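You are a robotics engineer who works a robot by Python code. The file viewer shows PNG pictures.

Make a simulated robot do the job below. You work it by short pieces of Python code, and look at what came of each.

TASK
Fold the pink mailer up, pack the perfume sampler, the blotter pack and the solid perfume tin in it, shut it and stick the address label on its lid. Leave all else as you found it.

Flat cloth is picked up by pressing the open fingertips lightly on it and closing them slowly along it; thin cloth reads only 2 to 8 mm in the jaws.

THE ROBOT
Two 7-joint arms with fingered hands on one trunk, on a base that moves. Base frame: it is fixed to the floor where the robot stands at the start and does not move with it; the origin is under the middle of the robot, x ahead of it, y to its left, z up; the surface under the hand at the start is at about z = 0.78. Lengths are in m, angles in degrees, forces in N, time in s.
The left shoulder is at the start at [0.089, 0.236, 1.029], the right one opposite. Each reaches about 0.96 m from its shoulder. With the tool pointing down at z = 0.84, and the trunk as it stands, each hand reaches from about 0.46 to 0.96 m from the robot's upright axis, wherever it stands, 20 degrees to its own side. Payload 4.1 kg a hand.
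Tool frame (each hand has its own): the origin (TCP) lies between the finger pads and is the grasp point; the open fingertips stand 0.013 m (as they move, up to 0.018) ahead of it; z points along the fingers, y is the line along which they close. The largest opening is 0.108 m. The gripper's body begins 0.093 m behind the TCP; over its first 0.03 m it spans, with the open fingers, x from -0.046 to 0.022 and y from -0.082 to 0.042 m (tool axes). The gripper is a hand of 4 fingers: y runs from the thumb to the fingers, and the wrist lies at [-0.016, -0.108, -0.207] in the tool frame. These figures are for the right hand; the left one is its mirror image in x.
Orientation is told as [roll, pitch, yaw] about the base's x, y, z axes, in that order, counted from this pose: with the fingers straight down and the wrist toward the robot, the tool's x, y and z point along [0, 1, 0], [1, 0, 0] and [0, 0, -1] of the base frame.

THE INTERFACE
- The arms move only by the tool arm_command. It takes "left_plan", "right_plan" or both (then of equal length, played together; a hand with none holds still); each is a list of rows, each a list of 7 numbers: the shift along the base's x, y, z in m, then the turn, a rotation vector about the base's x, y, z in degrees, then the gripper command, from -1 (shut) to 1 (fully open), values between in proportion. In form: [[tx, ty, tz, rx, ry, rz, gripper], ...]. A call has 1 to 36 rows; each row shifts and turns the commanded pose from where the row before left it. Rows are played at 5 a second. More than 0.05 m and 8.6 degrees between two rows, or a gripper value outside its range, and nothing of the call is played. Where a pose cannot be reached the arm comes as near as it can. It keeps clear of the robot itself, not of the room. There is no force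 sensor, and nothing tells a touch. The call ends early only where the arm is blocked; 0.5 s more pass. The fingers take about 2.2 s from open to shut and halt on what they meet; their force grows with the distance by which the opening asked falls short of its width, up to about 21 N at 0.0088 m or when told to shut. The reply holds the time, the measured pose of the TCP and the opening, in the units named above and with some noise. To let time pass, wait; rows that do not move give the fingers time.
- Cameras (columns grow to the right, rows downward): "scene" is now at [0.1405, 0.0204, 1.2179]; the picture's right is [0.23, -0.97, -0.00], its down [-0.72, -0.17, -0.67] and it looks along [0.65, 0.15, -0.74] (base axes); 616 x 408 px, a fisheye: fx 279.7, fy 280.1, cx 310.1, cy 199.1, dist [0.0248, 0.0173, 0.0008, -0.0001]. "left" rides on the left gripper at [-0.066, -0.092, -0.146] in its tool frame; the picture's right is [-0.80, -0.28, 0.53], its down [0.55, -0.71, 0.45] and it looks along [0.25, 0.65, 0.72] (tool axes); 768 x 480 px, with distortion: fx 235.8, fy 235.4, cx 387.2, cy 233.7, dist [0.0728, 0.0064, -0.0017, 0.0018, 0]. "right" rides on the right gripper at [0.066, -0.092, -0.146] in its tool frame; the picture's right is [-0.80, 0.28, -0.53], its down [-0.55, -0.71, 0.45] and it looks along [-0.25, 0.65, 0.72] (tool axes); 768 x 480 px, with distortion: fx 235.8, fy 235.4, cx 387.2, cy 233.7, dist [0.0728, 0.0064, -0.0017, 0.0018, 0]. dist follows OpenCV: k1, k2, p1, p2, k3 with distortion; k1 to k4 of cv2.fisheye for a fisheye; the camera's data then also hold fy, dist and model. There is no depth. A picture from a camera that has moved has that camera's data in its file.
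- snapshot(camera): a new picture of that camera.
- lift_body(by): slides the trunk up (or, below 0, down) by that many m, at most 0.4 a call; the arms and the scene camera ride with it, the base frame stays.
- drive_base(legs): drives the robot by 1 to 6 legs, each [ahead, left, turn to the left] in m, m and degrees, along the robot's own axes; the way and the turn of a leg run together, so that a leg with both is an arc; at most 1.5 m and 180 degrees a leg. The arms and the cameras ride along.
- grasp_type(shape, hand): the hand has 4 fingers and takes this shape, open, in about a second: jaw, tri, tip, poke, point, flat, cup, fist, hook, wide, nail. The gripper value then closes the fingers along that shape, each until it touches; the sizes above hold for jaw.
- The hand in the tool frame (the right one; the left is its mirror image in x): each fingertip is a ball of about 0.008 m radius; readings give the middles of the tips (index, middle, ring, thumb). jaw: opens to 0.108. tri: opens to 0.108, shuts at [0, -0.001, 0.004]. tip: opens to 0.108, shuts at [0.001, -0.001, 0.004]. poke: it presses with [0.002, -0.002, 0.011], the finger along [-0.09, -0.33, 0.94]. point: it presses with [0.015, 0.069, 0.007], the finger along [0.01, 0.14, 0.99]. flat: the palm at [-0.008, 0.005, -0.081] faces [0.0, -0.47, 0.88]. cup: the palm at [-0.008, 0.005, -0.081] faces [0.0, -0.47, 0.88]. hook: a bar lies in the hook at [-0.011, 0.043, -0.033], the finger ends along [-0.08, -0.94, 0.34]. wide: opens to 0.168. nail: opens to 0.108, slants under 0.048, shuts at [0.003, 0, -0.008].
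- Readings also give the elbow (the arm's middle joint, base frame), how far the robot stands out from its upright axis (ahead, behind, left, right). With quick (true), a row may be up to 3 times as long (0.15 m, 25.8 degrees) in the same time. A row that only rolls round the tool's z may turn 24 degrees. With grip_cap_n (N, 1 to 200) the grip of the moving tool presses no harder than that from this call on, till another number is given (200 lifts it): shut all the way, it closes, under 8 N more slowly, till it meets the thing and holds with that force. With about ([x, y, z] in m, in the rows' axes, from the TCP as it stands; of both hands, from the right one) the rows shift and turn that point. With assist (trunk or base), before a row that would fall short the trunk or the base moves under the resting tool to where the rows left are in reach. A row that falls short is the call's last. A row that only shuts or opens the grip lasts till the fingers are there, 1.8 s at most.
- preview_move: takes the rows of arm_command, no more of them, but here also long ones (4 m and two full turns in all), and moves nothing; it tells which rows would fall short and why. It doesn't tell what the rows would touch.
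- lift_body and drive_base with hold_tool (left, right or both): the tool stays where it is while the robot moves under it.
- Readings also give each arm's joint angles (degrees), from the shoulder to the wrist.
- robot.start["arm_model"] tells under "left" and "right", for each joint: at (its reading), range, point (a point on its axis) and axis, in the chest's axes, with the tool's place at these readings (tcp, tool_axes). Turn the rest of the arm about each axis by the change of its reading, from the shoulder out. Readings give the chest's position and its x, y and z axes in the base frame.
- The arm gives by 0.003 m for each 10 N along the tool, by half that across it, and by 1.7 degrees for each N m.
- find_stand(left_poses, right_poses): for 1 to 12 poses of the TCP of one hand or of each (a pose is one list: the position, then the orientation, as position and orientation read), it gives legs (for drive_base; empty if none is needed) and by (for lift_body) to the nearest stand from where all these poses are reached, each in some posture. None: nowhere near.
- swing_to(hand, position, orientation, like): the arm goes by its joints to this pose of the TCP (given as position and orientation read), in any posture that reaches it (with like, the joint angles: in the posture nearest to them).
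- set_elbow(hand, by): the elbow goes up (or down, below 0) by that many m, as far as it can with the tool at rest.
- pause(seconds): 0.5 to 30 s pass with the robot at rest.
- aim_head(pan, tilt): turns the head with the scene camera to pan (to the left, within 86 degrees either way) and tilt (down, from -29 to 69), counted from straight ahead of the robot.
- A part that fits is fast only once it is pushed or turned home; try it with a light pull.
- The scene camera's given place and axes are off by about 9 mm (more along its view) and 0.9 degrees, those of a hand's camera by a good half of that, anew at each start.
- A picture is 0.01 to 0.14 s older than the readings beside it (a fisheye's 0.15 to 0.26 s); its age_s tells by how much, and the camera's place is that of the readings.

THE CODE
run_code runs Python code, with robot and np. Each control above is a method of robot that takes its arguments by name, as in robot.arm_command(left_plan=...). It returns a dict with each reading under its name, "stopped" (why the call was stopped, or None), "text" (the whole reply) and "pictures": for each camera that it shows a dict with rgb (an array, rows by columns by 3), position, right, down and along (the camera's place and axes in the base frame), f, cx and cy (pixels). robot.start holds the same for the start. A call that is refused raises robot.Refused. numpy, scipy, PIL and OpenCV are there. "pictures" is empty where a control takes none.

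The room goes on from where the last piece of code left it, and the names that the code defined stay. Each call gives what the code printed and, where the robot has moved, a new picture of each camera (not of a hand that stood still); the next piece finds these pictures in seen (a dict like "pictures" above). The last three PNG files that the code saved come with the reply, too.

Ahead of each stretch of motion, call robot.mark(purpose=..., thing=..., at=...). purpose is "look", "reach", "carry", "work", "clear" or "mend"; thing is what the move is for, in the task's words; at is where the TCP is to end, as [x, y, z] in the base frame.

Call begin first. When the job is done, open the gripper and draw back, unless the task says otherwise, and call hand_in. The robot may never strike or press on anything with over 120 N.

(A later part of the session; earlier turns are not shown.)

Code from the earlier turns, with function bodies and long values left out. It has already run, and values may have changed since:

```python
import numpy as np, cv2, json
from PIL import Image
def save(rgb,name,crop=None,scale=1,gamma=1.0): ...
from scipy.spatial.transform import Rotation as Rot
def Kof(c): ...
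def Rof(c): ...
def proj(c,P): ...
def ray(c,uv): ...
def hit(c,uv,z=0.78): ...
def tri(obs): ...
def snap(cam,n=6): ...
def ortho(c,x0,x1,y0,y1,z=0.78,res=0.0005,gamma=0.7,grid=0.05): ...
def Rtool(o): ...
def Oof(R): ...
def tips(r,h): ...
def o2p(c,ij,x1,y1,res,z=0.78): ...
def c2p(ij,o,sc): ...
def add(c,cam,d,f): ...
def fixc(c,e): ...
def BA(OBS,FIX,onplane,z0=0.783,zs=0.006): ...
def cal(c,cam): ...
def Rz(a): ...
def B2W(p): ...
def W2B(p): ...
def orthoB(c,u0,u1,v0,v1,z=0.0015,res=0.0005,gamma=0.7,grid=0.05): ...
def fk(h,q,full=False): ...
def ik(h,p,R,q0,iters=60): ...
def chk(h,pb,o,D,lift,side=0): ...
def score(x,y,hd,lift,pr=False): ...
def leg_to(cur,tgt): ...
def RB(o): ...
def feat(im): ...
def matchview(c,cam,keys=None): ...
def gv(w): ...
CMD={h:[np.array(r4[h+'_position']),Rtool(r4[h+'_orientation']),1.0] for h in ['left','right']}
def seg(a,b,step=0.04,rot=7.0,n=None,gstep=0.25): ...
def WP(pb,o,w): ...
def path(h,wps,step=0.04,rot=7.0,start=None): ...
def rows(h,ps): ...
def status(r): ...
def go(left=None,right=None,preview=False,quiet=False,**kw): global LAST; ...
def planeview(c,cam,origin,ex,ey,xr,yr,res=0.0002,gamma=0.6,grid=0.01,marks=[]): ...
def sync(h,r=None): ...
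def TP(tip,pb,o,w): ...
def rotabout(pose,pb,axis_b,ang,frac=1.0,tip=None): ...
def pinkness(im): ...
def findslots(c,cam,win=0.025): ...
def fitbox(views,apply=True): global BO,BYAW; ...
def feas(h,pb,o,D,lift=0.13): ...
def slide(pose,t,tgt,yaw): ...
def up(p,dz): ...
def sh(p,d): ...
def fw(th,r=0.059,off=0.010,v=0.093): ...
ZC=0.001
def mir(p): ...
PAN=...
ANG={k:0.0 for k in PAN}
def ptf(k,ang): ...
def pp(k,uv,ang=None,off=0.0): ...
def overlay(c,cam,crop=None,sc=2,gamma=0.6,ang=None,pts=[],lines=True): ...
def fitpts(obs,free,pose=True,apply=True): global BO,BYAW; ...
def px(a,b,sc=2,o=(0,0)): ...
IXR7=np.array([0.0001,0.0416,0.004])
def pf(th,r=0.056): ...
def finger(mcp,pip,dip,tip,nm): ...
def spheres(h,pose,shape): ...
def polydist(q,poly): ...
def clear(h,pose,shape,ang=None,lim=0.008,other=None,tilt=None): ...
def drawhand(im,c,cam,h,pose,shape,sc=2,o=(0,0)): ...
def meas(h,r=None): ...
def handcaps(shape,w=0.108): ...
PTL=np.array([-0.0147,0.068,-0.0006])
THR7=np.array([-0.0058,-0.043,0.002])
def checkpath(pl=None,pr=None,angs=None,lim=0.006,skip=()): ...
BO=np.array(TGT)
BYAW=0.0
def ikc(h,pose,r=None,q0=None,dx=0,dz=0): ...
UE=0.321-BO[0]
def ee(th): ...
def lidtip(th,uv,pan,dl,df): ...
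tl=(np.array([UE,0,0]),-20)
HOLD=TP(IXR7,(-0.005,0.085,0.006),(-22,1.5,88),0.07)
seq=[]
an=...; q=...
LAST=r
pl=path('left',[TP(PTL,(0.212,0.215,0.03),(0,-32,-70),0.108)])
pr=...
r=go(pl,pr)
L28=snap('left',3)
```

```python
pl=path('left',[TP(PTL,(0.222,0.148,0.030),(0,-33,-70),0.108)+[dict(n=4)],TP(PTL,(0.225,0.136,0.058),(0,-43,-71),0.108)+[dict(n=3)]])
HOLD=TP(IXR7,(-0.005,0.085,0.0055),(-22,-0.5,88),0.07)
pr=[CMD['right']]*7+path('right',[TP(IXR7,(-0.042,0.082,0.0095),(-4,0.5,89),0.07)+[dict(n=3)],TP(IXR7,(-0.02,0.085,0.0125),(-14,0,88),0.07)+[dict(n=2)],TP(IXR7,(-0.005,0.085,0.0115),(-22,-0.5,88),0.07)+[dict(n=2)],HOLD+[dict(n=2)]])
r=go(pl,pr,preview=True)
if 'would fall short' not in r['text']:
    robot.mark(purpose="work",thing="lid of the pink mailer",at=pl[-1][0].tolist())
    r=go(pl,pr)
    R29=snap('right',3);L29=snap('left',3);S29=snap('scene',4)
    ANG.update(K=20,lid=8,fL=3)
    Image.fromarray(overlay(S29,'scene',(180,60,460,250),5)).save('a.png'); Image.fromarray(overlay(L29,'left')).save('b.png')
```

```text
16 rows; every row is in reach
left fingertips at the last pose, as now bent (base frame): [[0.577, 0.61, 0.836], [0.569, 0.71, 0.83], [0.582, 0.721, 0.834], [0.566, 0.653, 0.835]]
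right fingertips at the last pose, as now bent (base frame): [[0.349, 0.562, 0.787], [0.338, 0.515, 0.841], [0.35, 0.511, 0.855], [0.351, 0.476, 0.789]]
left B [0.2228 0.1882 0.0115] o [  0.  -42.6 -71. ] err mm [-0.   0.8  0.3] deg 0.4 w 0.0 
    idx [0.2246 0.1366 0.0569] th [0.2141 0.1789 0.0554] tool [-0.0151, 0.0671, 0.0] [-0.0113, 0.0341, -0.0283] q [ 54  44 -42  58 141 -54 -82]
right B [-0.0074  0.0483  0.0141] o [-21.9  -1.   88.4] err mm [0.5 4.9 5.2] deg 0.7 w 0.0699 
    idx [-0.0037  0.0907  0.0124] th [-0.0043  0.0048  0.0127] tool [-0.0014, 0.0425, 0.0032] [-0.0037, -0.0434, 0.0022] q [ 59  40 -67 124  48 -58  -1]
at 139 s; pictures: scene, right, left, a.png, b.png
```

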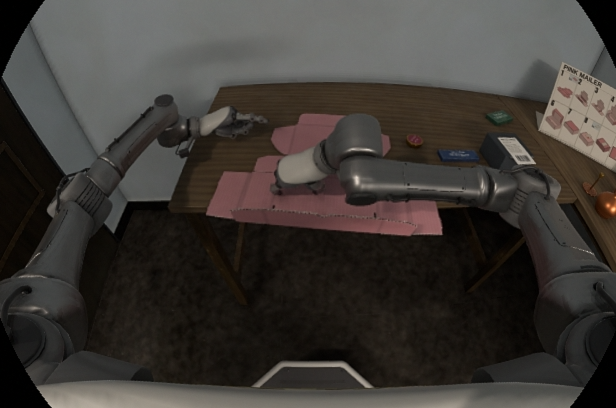

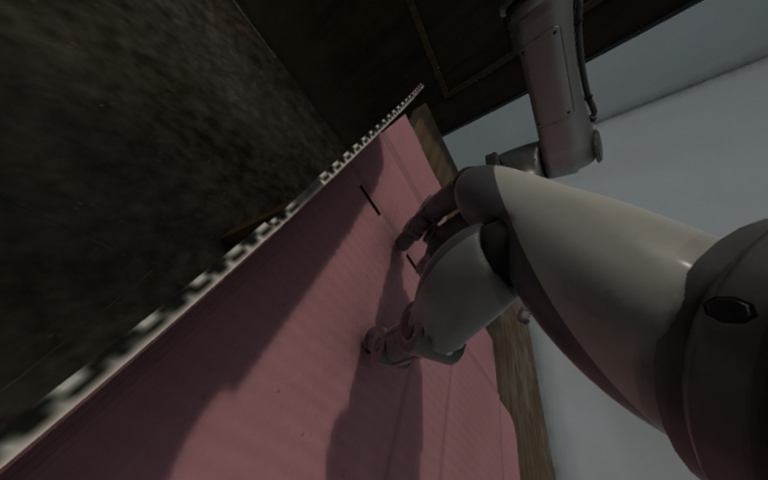

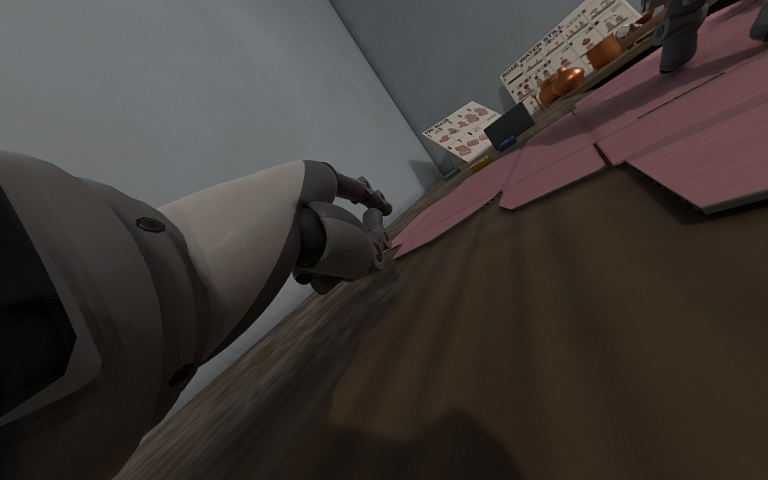

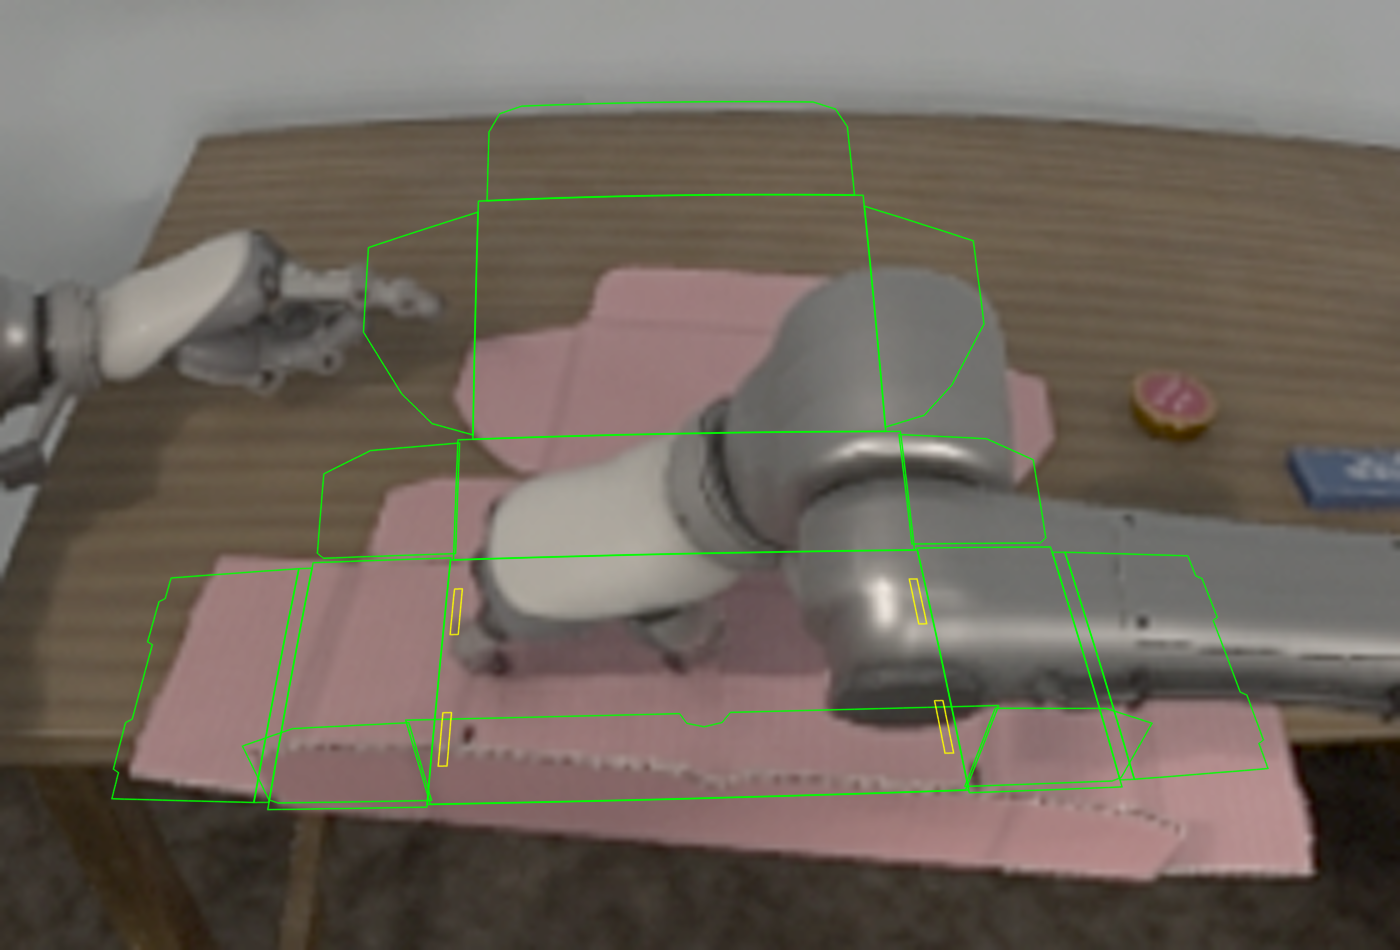

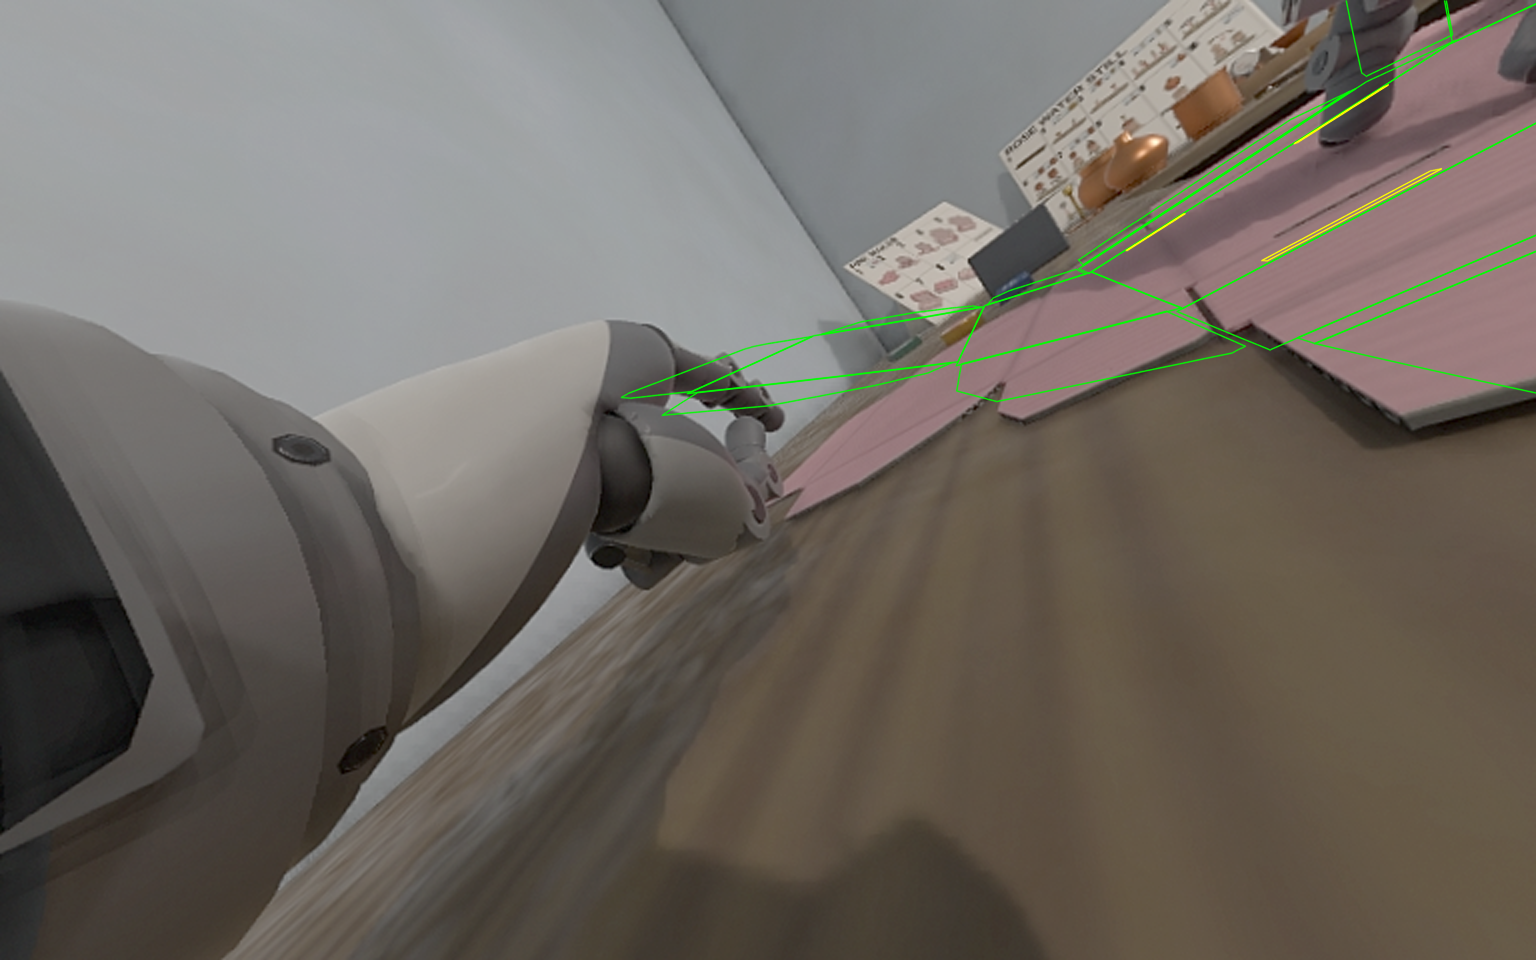

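```python
ANG.update(K=0,lid=0,fL=0)
o=(180,60)
fitpts([(S29,'scene','iR',(-.071,-.2675),px(1313,875,5,o)),(S29,'scene','iL',(-.071,.2675),px(130,775,5,o)),(S29,'scene','iL',(.071,.2675),px(219,557,5,o)),(S29,'scene','lid',(.2965,.107),px(590,322,5,o)),(R29,'right','base',(-.04,.114),(370,200)),(L29,'left','base',(.04,.114),px(1360,192))],[])
print(BO,BYAW); status(r)
Image.fromarray(overlay(S29,'scene',(180,60,460,250),5)).save('a.png')
EP=np.array([0.321,0.5,0.78])
def tiltpose(p,a):
    Q=Rot.from_euler('y',-a,degrees=True).as_matrix(); return [EP+Q@(p[0]-EP),Q@p[1],p[2]]
H2=TP(IXR7,(0.030,0.085,0.0065),(0,0,28),0.07)
print('thumb',W2B(H2[0]+H2[1]@THR7),H2[0]+H2[1]@THR7,'index',H2[0]+H2[1]@IXR7)
print(clear('right',H2,'nail',None,0.015),ikc('right',H2),ikc('right',tiltpose(H2,17)))
for K,l in [(85,25),(95,0),(105,0),(112,0)]:
    an=dict(ANG); an.update(K=K,lid=l); print(K,l,{k:v for k,v in clear('right',H2,'nail',an,0.02).items() if k[:4] not in('base','TABL')})
```

```text
shift mm [-25.7 -13.2] turn -8.0 {} res [-1.2  0.9 -0.4  0.4  0.3  0.8 -0.8  0.4 -2.1 -0.8 -0.6  0.8]
[0.3296 0.4585 0.78  ] -7.388085337929244
left B [0.2183 0.2338 0.0115] o [ -0.  -42.6 -63. ] err mm [-0.1  0.8  0.3] deg 0.4 w 0.0 
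    idx [0.2272 0.1829 0.0569] th [0.2109 0.2233 0.0554] tool [-0.0151, 0.0671, 0.0] [-0.0113, 0.0341, -0.0283] q [ 54  44 -42  58 141 -54 -82]
right B [0.0098 0.0632 0.0141] o [-21.9  -1.   96.4] err mm [-0.2  4.9  5.2] deg 0.7 w 0.0699 
    idx [0.0075 0.1058 0.0124] th [0.0188 0.0206 0.0127] tool [-0.0014, 0.0425, 0.0032] [-0.0037, -0.0434, 0.0022] q [ 59  40 -67 124  48 -58  -1]
thumb [-0.0419  0.0401  0.0085] [0.2932 0.5036 0.7885] index [0.3703 0.5389 0.7865]
{'base:i3': -3, 'base:t2': -3, 'TABLE:i3': -1, 'base:i2': 10, 'TABLE:i2': 12, 'base:t1': 13} (array([ 62.,  32., -73., 124.,  32., -88.,  78.]), np.float64(0.0)) (array([ 40.,  19., -63., 125.,  -2., -95.,  56.]), np.float64(0.0))
85 25 {'F:t0': 18}
95 0 {'F:t0': 18, 'lid:palm': 19}
105 0 {'lid:palm': 0, 'lid:r1': 4, 'lid:m1': 10, 'K:r1': 14, 'F:t0': 18, 'K:m1': 18, 'lid:i1': 19}
112 0 {'lid:palm': -13, 'lid:r1': -8, 'lid:m1': -3, 'K:r1': 6, 'lid:i1': 6, 'K:m1': 10, 'K:i1': 12, 'T:wrist': 12, 'fL:i1': 13, 'K:r2': 14, 'lid:r2': 15, 'K:i2': 16, 'fL:palm': 16, 'F:t0': 18, 'lid:i2': 18, 'K:m2': 19}
at 139 s; pictures: a.png
```

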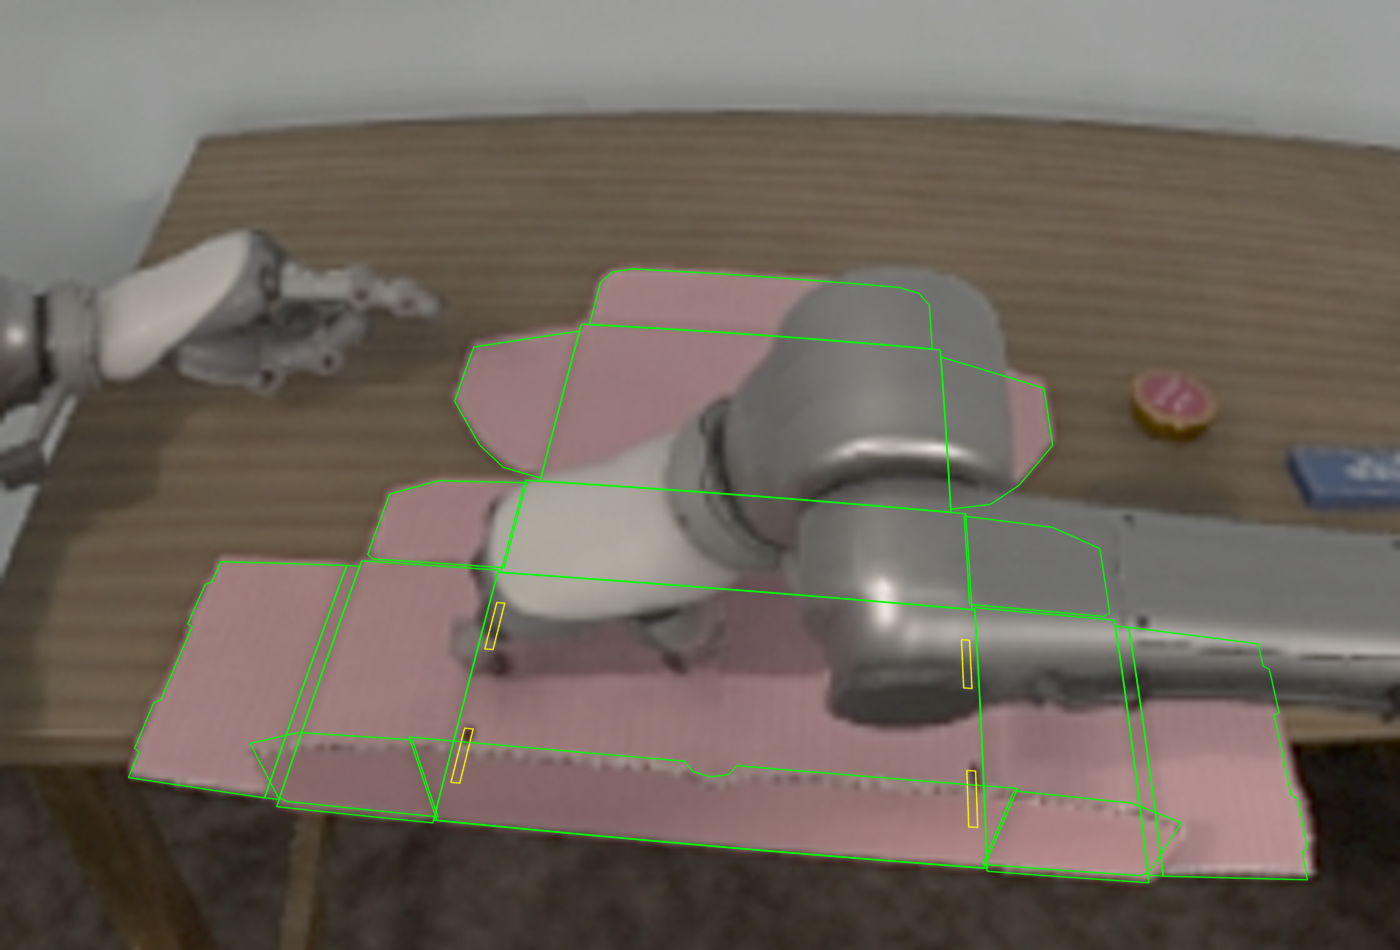

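```python
H2=TP(IXR7,(0.025,0.09,0.0062),(0,0,28),0.07)
pr=path('right',[up(CMD['right'],0.018)+[dict(n=2)],up(tiltpose(H2,2),0.018)+[dict(n=9)],tiltpose(H2,2)+[dict(n=3)]])+[tiltpose(H2,a) for a in (4,7,11,15,18.5,21,22.5)]
pl=path('left',[TP(PTL,(0.212,0.215,0.057),(0,-44,-68),0.108)+[dict(n=4)]])
checkpath(pl,pr[:14],lim=0.003)
r=go(pl,pr,preview=True)
if 'would fall short' not in r['text']:
    robot.mark(purpose="mend",thing="lid of the pink mailer",at=pr[-1][0].tolist())
    r=go(pl,pr)
    L30=snap('left',3);S30=snap('scene',4)
    Image.fromarray(planeview(L30,'left',(0,0.1715,0),(1,0,0),(0,0,1),(0.05,0.33),(-0.01,0.15),res=0.00025)).save('a.png')
```

```text
12 L {} R {'base:t2': 1}
13 L {} R {'base:t2': -5, 'base:i3': -2, 'TABLE:i3': 0}
21 rows; every row is in reach
left fingertips at the last pose, as now bent (base frame): [[0.566, 0.645, 0.835], [0.567, 0.745, 0.827], [0.581, 0.755, 0.831], [0.559, 0.688, 0.833]]
right fingertips at the last pose, as now bent (base frame): [[0.361, 0.547, 0.805], [0.304, 0.522, 0.84], [0.303, 0.505, 0.849], [0.288, 0.514, 0.777]]
left B [0.2059 0.2666 0.0089] o [ -0.5 -43.6 -67.4] err mm [-1.5  1.2 -0.4] deg 0.6 w 0.0 
    idx [0.2106 0.2161 0.0553] th [0.1977 0.2577 0.053 ] tool [-0.0151, 0.0671, 0.0] [-0.0113, 0.0341, -0.0283] q [ 56  42 -37  46 141 -69 -87]
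right B [-0.0168  0.074   0.0169] o [ -8.3 -20.5  30.1] err mm [-0.8  4.2  5.2] deg 0.7 w 0.0708 
    idx [0.0194 0.0943 0.0282] th [-0.0495  0.0505  0.0002] tool [0.0, 0.0429, 0.004] [-0.0037, -0.0434, 0.0022] q [ 47  24 -73 127  -5 -94  67]
at 143 s; pictures: scene, right, left, a.png
```

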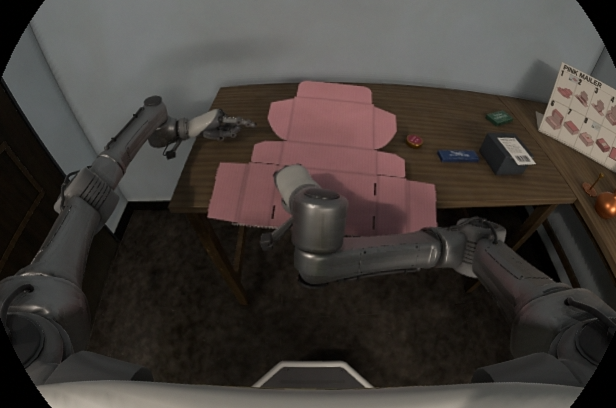

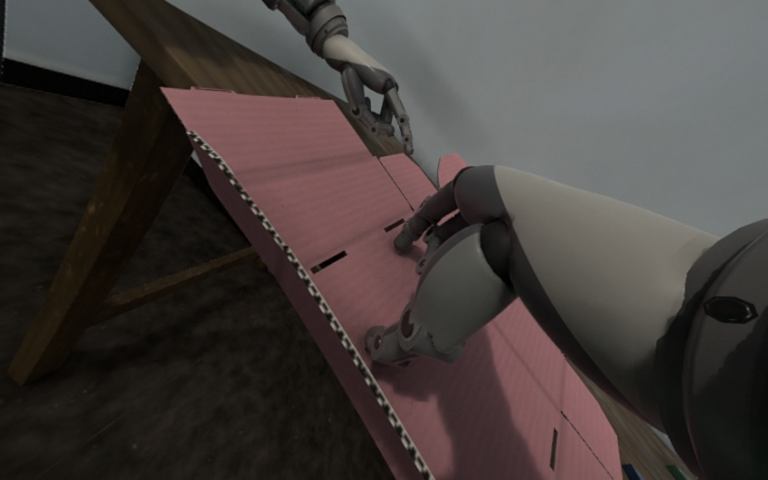

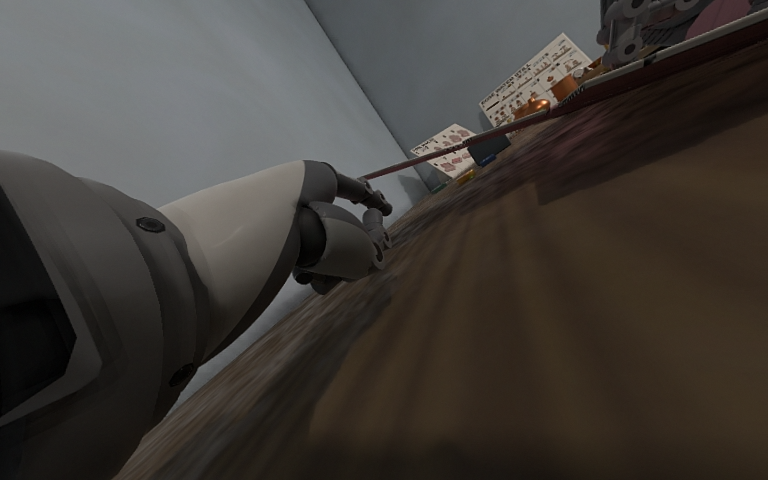

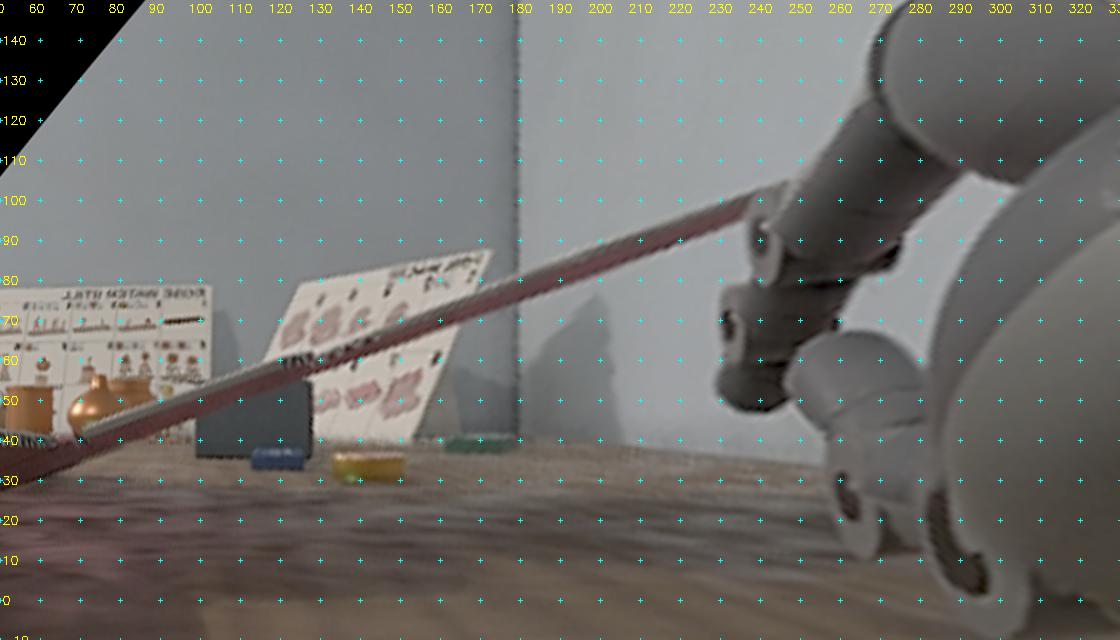

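```python
pl=path('left',[TP(PTL,(0.208,0.139,0.056),(0,-44,-68),0.108)+[dict(n=4)],TP(PTL,(0.208,0.137,0.062),(0,-47,-70),0.108)+[dict(n=3)],TP(PTL,(0.203,0.135,0.078),(0,-52,-73),0.108)+[dict(n=4)]])
pr=[CMD['right']]*4+[tiltpose(H2,a) for a in (21,18,14,10,6.5,3.5,1.5)]
r=go(pl,pr,preview=True)
if 'would fall short' not in r['text']:
    robot.mark(purpose="work",thing="lid of the pink mailer",at=pl[-1][0].tolist())
    r=go(pl,pr)
    R31=snap('right',3);L31=snap('left',3);S31=snap('scene',4)
    ANG.update(K=28,lid=15,fL=8)
    Image.fromarray(overlay(S31,'scene',(180,50,460,250),5)).save('a.png'); Image.fromarray(overlay(R31,'right')).save('b.png')
```

```text
11 rows; every row is in reach
left fingertips at the last pose, as now bent (base frame): [[0.547, 0.567, 0.856], [0.557, 0.664, 0.835], [0.571, 0.673, 0.837], [0.543, 0.61, 0.848]]
right fingertips at the last pose, as now bent (base frame): [[0.368, 0.549, 0.788], [0.327, 0.522, 0.843], [0.329, 0.505, 0.851], [0.289, 0.514, 0.789]]
left B [0.2039 0.1781 0.0221] o [ -0.5 -51.6 -72.4] err mm [-1.1 -0.7 -1.9] deg 0.5 w 0.1038 
    idx [0.2026 0.1339 0.0737] th [0.193  0.1758 0.0665] tool [-0.0146, 0.0664, 0.0008] [-0.0113, 0.0341, -0.0283] q [ 54  36 -32  50 141 -68 -88]
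right B [-0.0119  0.0743  0.0171] o [-0.4 -2.4 28.3] err mm [0.1 4.  6.7] deg 1.0 w 0.0705 
    idx [0.0261 0.0941 0.0141] th [-0.0482  0.0506  0.0131] tool [-0.0005, 0.0426, 0.0048] [-0.0037, -0.0434, 0.0022] q [ 50  22 -61 124  22 -98  65]
at 146 s; pictures: scene, right, left, a.png, b.png
```

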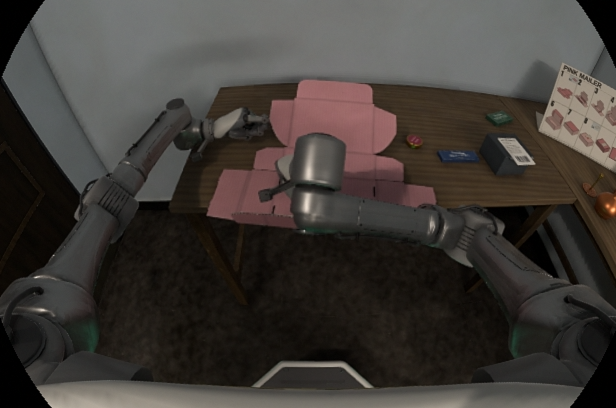

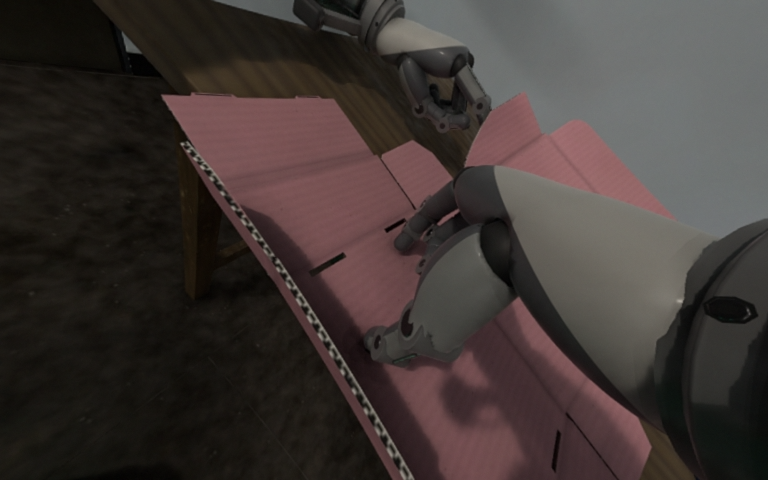

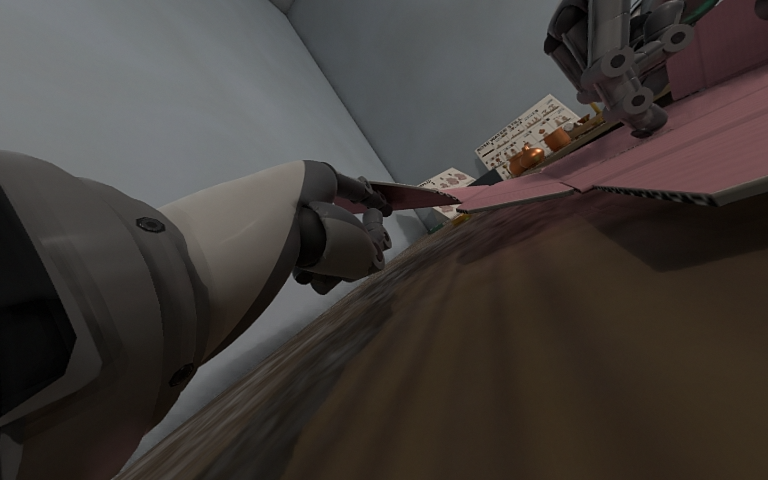

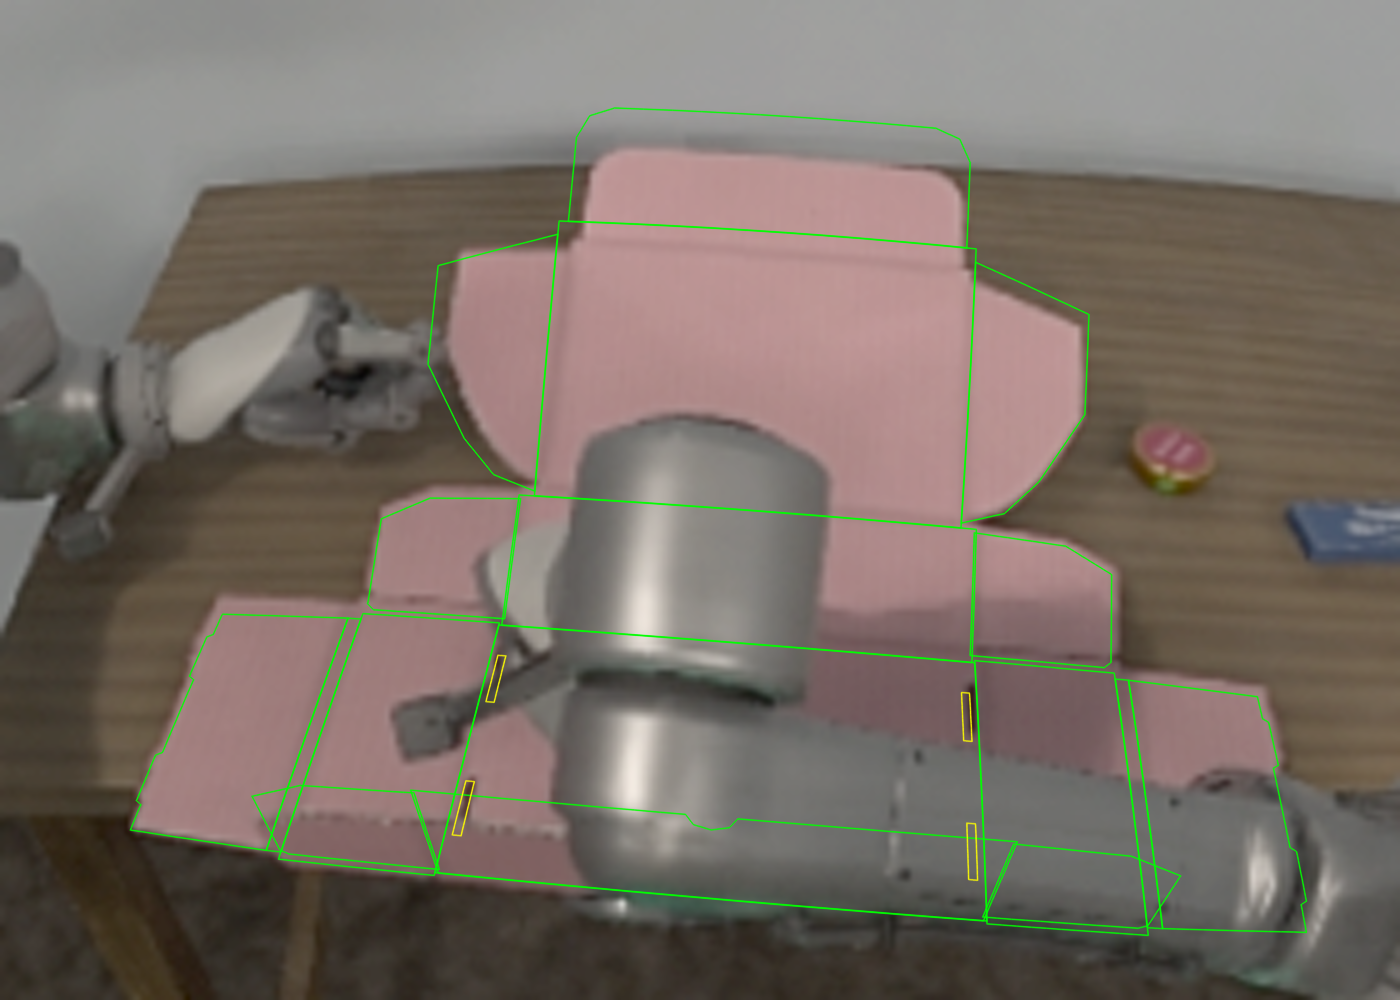

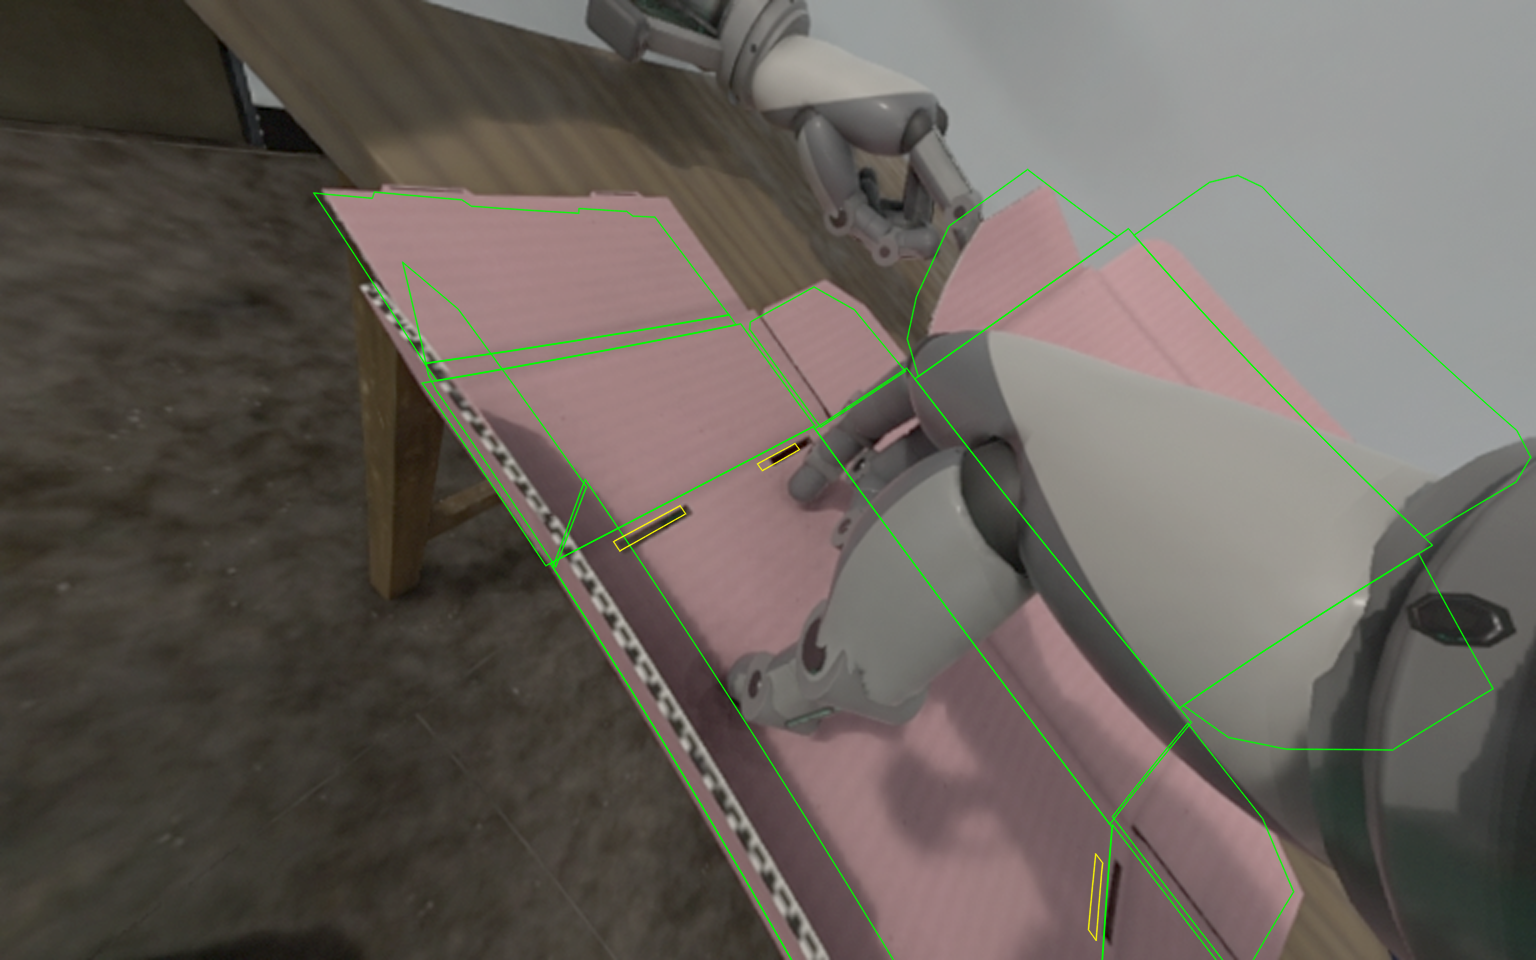

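```python
ANG['tilt']=0.0
_ptf=ptf
def ptf(k,ang):
    par,hp,ax,_=PAN[k]
    if par is None:
        t=ang.get('tilt',0.0)
        if t==0: return np.eye(3),np.zeros(3)
        Q=Rot.from_rotvec(np.array([0,-1.,0])@Rz(BYAW)*t,degrees=True).as_matrix(); c=W2B(EP); return Q,c-Q@c
    R,t=ptf(par,ang); Q=Rot.from_rotvec(np.array(ax,float)*ang[k],degrees=True).as_matrix(); c=np.array([*hp,ZC])
    return R@Q,R@(c-Q@c)+t
ANG['tilt']=2.0
o=(180,50)
fitpts([(R31,'right','iL',(-.071,.2675),px(324,190)),(R31,'right','iL',(.071,.2675),px(668,199)),(R31,'right','base',(-.04,.114),px(655,527)),(R31,'right','base',(.04,-.114),px(1113,902)),
 (R31,'right','eFL',(-.143,.165),px(367,288)),(R31,'right','eKL',(.130,.1895),px(826,281)),(R31,'right','fL',(.267,.1715),px(1048,186)),(R31,'right','lid',(.2965,.108),px(1098,268)),
 (S31,'scene','lid',(.2965,.108),px(580,238,5,o)),(S31,'scene','lid',(.2965,-.108),px(968,270,5,o)),(S31,'scene','fL',(.267,.1715),px(461,252,5,o)),(S31,'scene','fR',(.267,-.1715),px(1080,328,5,o)),(S31,'scene','eKR',(.130,-.1895),px(1117,568,5,o))],['tilt','F','K','lid','fL'])
Image.fromarray(overlay(R31,'right')).save('a.png')
sv=(BO.copy(),BYAW,dict(ANG))
BO=np.array([0.3296,0.4585,0.78]); BYAW=-7.39; ANG.update(tilt=0,K=0,lid=0,fL=0)
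fitpts([(S29,'scene','eFR',(-.130,-.1895),px(1185,828,5,(180,60))),(S29,'scene','eFL',(-.130,.1895),px(247,748,5,(180,60))),(R29,'right','eFL',(-.130,.1895),(422,87))],['F'],pose=False)
Image.fromarray(overlay(R29,'right')).save('b.png')
BO,BYAW,ANG=sv
```

```text
shift mm [-2.4  4.7] turn -2.0 {'tilt': np.float64(3.3), 'F': np.float64(72.4), 'K': np.float64(24.5), 'lid': np.float64(1.5), 'fL': np.float64(28.0)} res [ 2.  -3.5 -1.3  2.9 -5.3 -6.5 -9.9  1.5  2.1  8.9 -1.5 -1.1 -0.8 -1.9 -0.1  0.4  0.2  0.4  1.3  1.2  0.3  0.1  1.7  2.1 -0.4  2.9]
shift mm [-0.  0.] turn 0.0 {'F': np.float64(79.0)} res [-0.8  0.1  0.2  0.1 -4.7  3.1]
at 146 s; pictures: a.png, b.png
```

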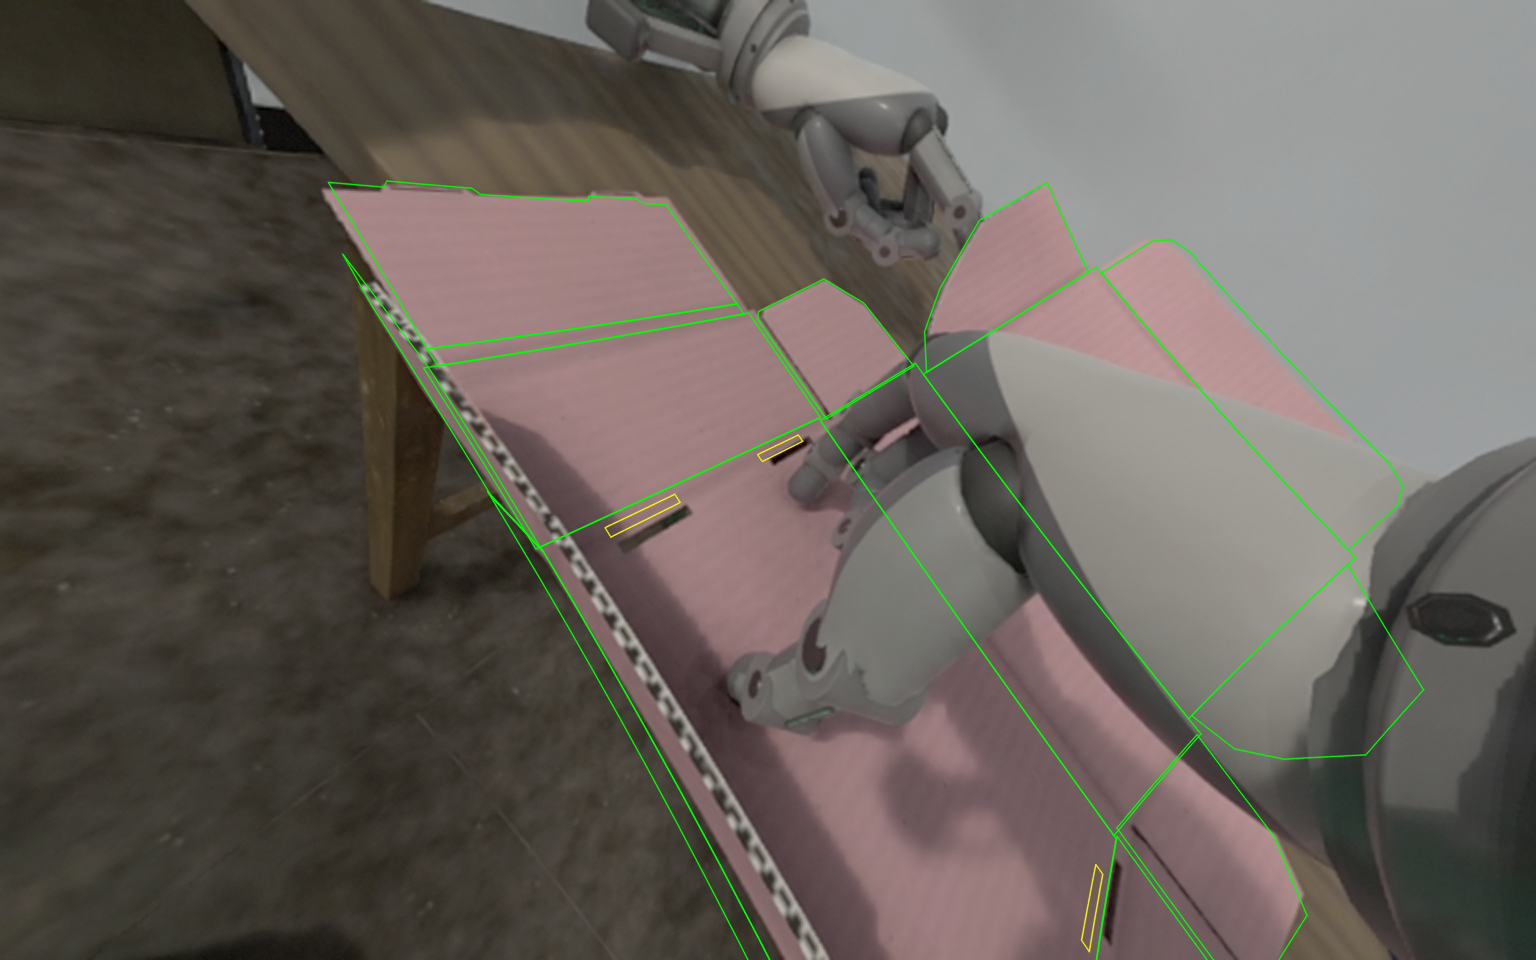

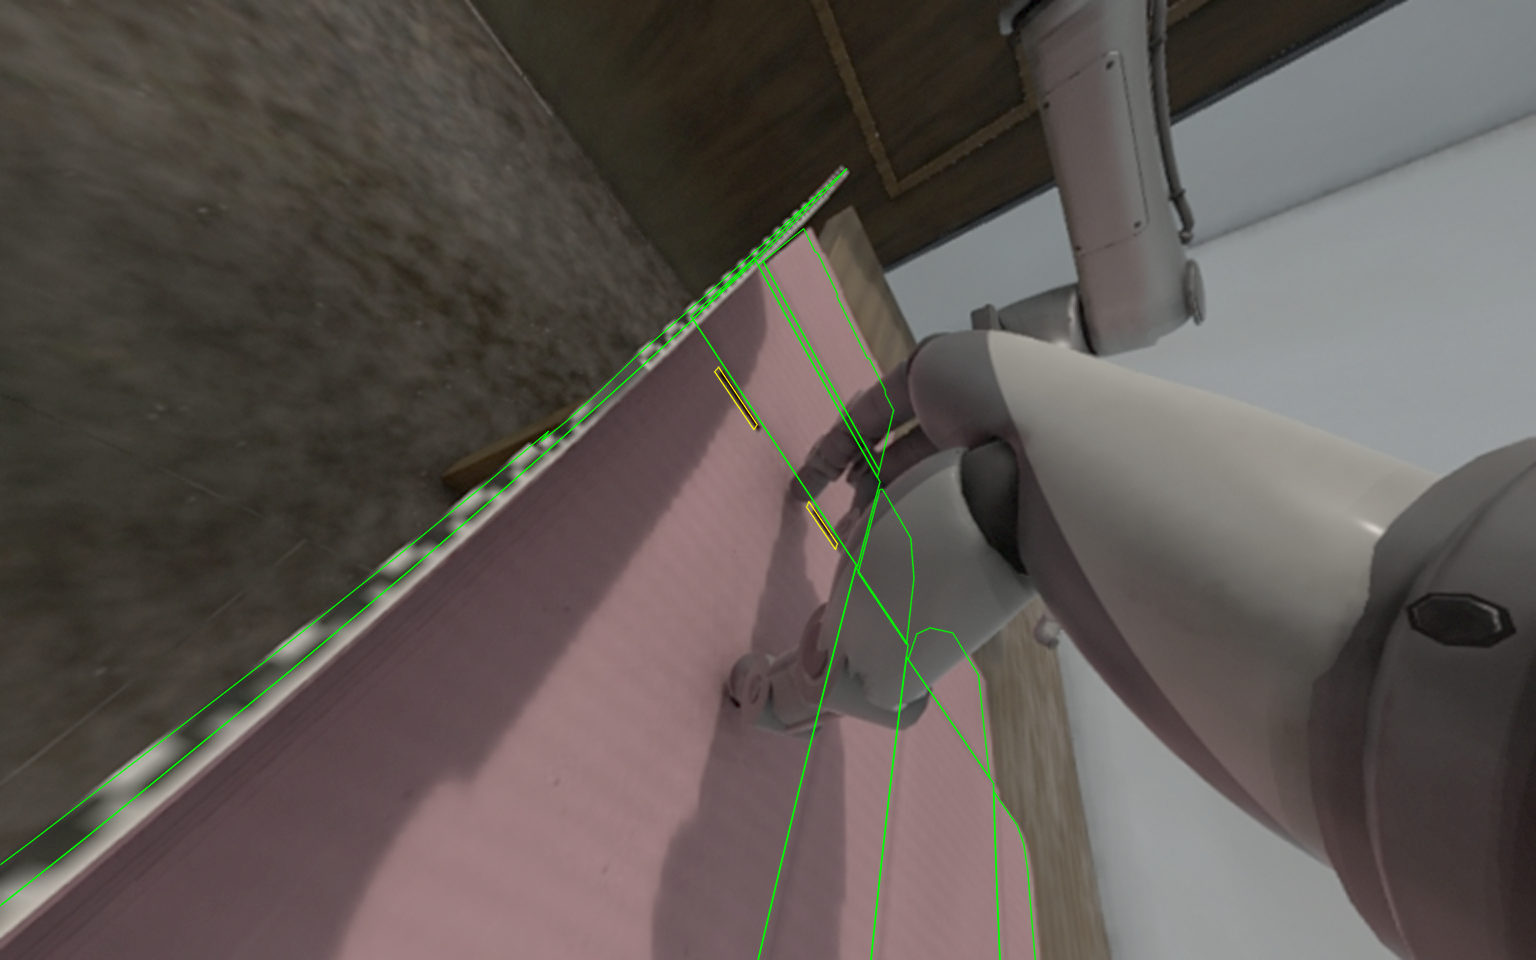

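```python
fitpts([(R31,'right','iL',(-.071,.2675),px(324,190)),(R31,'right','iL',(.071,.2675),px(668,199)),(R31,'right','base',(-.04,.114),px(655,527)),(R31,'right','base',(.04,-.114),px(1113,902)),
 (R31,'right','eFL',(-.130,.1895),px(367,288)),(R31,'right','eKL',(.130,.1895),px(826,281)),(R31,'right','fL',(.267,.1715),px(1048,186)),(R31,'right','lid',(.2965,.108),px(1098,268)),
 (S31,'scene','lid',(.2965,.108),px(580,238,5,o)),(S31,'scene','lid',(.2965,-.108),px(968,270,5,o)),(S31,'scene','fL',(.267,.1715),px(461,252,5,o)),(S31,'scene','fR',(.267,-.1715),px(1080,328,5,o)),(S31,'scene','eKR',(.130,-.1895),px(1117,568,5,o))],['tilt','F','K','lid','fL'])
print(BO,BYAW); status(LAST)
seq=[]
for th,uv,pan,dl,ff,o_ in [(31,(0.22,0.118),'fL',3,28,(0,-52,-76)),(39,(0.215,0.105),'lid',5,25,(0,-52,-80)),(48,(0.21,0.102),'lid',6,20,(0,-50,-85)),(57,(0.205,0.10),'lid',7,15,(0,-48,-90)),(66,(0.195,0.10),'lid',7,10,(-3,-45,-96)),(73,(0.18,0.095),'lid',6,5,(-6,-42,-101)),(78,(0.16,0.09),'lid',3,5,(-8,-39,-104)),(82,(0.14,0.09),'K',0,5,(-8,-36,-105))]:
    p,a=lidtip(th,uv,pan,dl,ff); seq.append((p,o_,a))
q=LAST['left_joint angles']; pl=[]
for p,o_,a in seq:
    an=dict(ANG); an.update(a); ps=TP(PTL,p,o_,0.108); q,e=ikc('left',ps,q0=q); pl.append(ps)
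    print(a['K'],p,q,e,clear('left',ps,'point',an,0.004,other=('right',CMD['right'],'nail')),{k:v for k,v in clear('right',CMD['right'],'nail',an,0.015).items() if k[:4] not in('base','TABL')})
pl=path('left',pl,step=0.015,rot=5)
r=go(pl,preview=True)
```

```text
shift mm [ 2.4 -5.5] turn 1.4 {'tilt': np.float64(6.5), 'F': np.float64(78.1), 'K': np.float64(14.7), 'lid': np.float64(8.9), 'fL': np.float64(28.0)} res [ 0.9  5.  -0.1 -0.5 -1.   0.3 -3.9 -0.2 -0.2 -0.8  0.3 -0.2 -0.6 -1.4 -0.4  0.   0.1  0.   0.8  0.6  0.5  0.1  0.9  1.2 -0.3  1.2]
[0.3296 0.4576 0.78  ] -7.934266926488725
left B [0.2021 0.1809 0.0221] o [ -0.5 -51.6 -71.9] err mm [-1.1 -0.7 -1.9] deg 0.5 w 0.1038 
    idx [0.2012 0.1367 0.0737] th [0.1912 0.1785 0.0665] tool [-0.0146, 0.0664, 0.0008] [-0.0113, 0.0341, -0.0283] q [ 54  36 -32  50 141 -68 -88]
right B [-0.0127  0.075   0.0171] o [-0.4 -2.4 28.8] err mm [0.1 4.  6.7] deg 1.0 w 0.0705 
    idx [0.025  0.0952 0.0141] th [-0.0488  0.0509  0.0131] tool [-0.0005, 0.0426, 0.0048] [-0.0037, -0.0434, 0.0022] q [ 50  22 -61 124  22 -98  65]
31 [0.19   0.1198 0.0994] [ 49.  24.  -5.  55. 113. -80. -76.] 0.0 {'fL:i2': -3, 'fL:i3': -2, 'fL:i1': -2, 'lid:i3': 4} {}
39 [0.1754 0.1035 0.1091] [ 50.  22.  -1.  56. 109. -84. -74.] 0.0 {'fL:i2': -6, 'fL:i3': -5, 'fL:i1': -5, 'lid:i3': -4, 'lid:i2': -3} {}
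48 [0.1556 0.1003 0.1198] [ 51.  23.  -3.  57. 111. -88. -72.] 0.0 {'fL:i2': -6, 'lid:i2': -5, 'fL:i3': -5, 'fL:i1': -5, 'lid:i3': -4} {}
57 [0.1351 0.0982 0.1268] [ 52.  25.  -7.  58. 114. -91. -72.] 0.0 {'lid:i2': -5, 'fL:i2': -5, 'lid:i3': -4, 'fL:i3': -4, 'fL:i1': -3} {}
66 [0.1146 0.0982 0.1248] [ 57.  26. -13.  51. 118. -98. -74.] 0.0 {'lid:i2': -2, 'fL:i2': -2, 'lid:i3': -1, 'fL:i3': -1, 'fL:i1': 3} {}
73 [0.1002 0.0933 0.1134] [  63.   25.  -19.   42.  120. -104.  -78.] 0.0 {'lid:i3': 0, 'lid:i2': 1, 'fL:i2': 2, 'fL:i3': 3} {}
78 [0.0921 0.0886 0.0946] [  67.   23.  -23.   33.  118. -109.  -83.] 0.0 {'lid:i3': 0, 'lid:i2': 2} {}
82 [0.0863 0.0889 0.0751] [  66.   23.  -27.   35.  118. -107.  -84.] 0.0 {'K:i3': 0, 'lid:i3': 2, 'lid:i2': 2, 'K:i2': 3} {}
16 rows; every row is in reach
left fingertips at the last pose, as now bent (base frame): [[0.426, 0.536, 0.852], [0.494, 0.608, 0.855], [0.511, 0.606, 0.858], [0.45, 0.572, 0.856]]
at 146 s; pictures: scene
```

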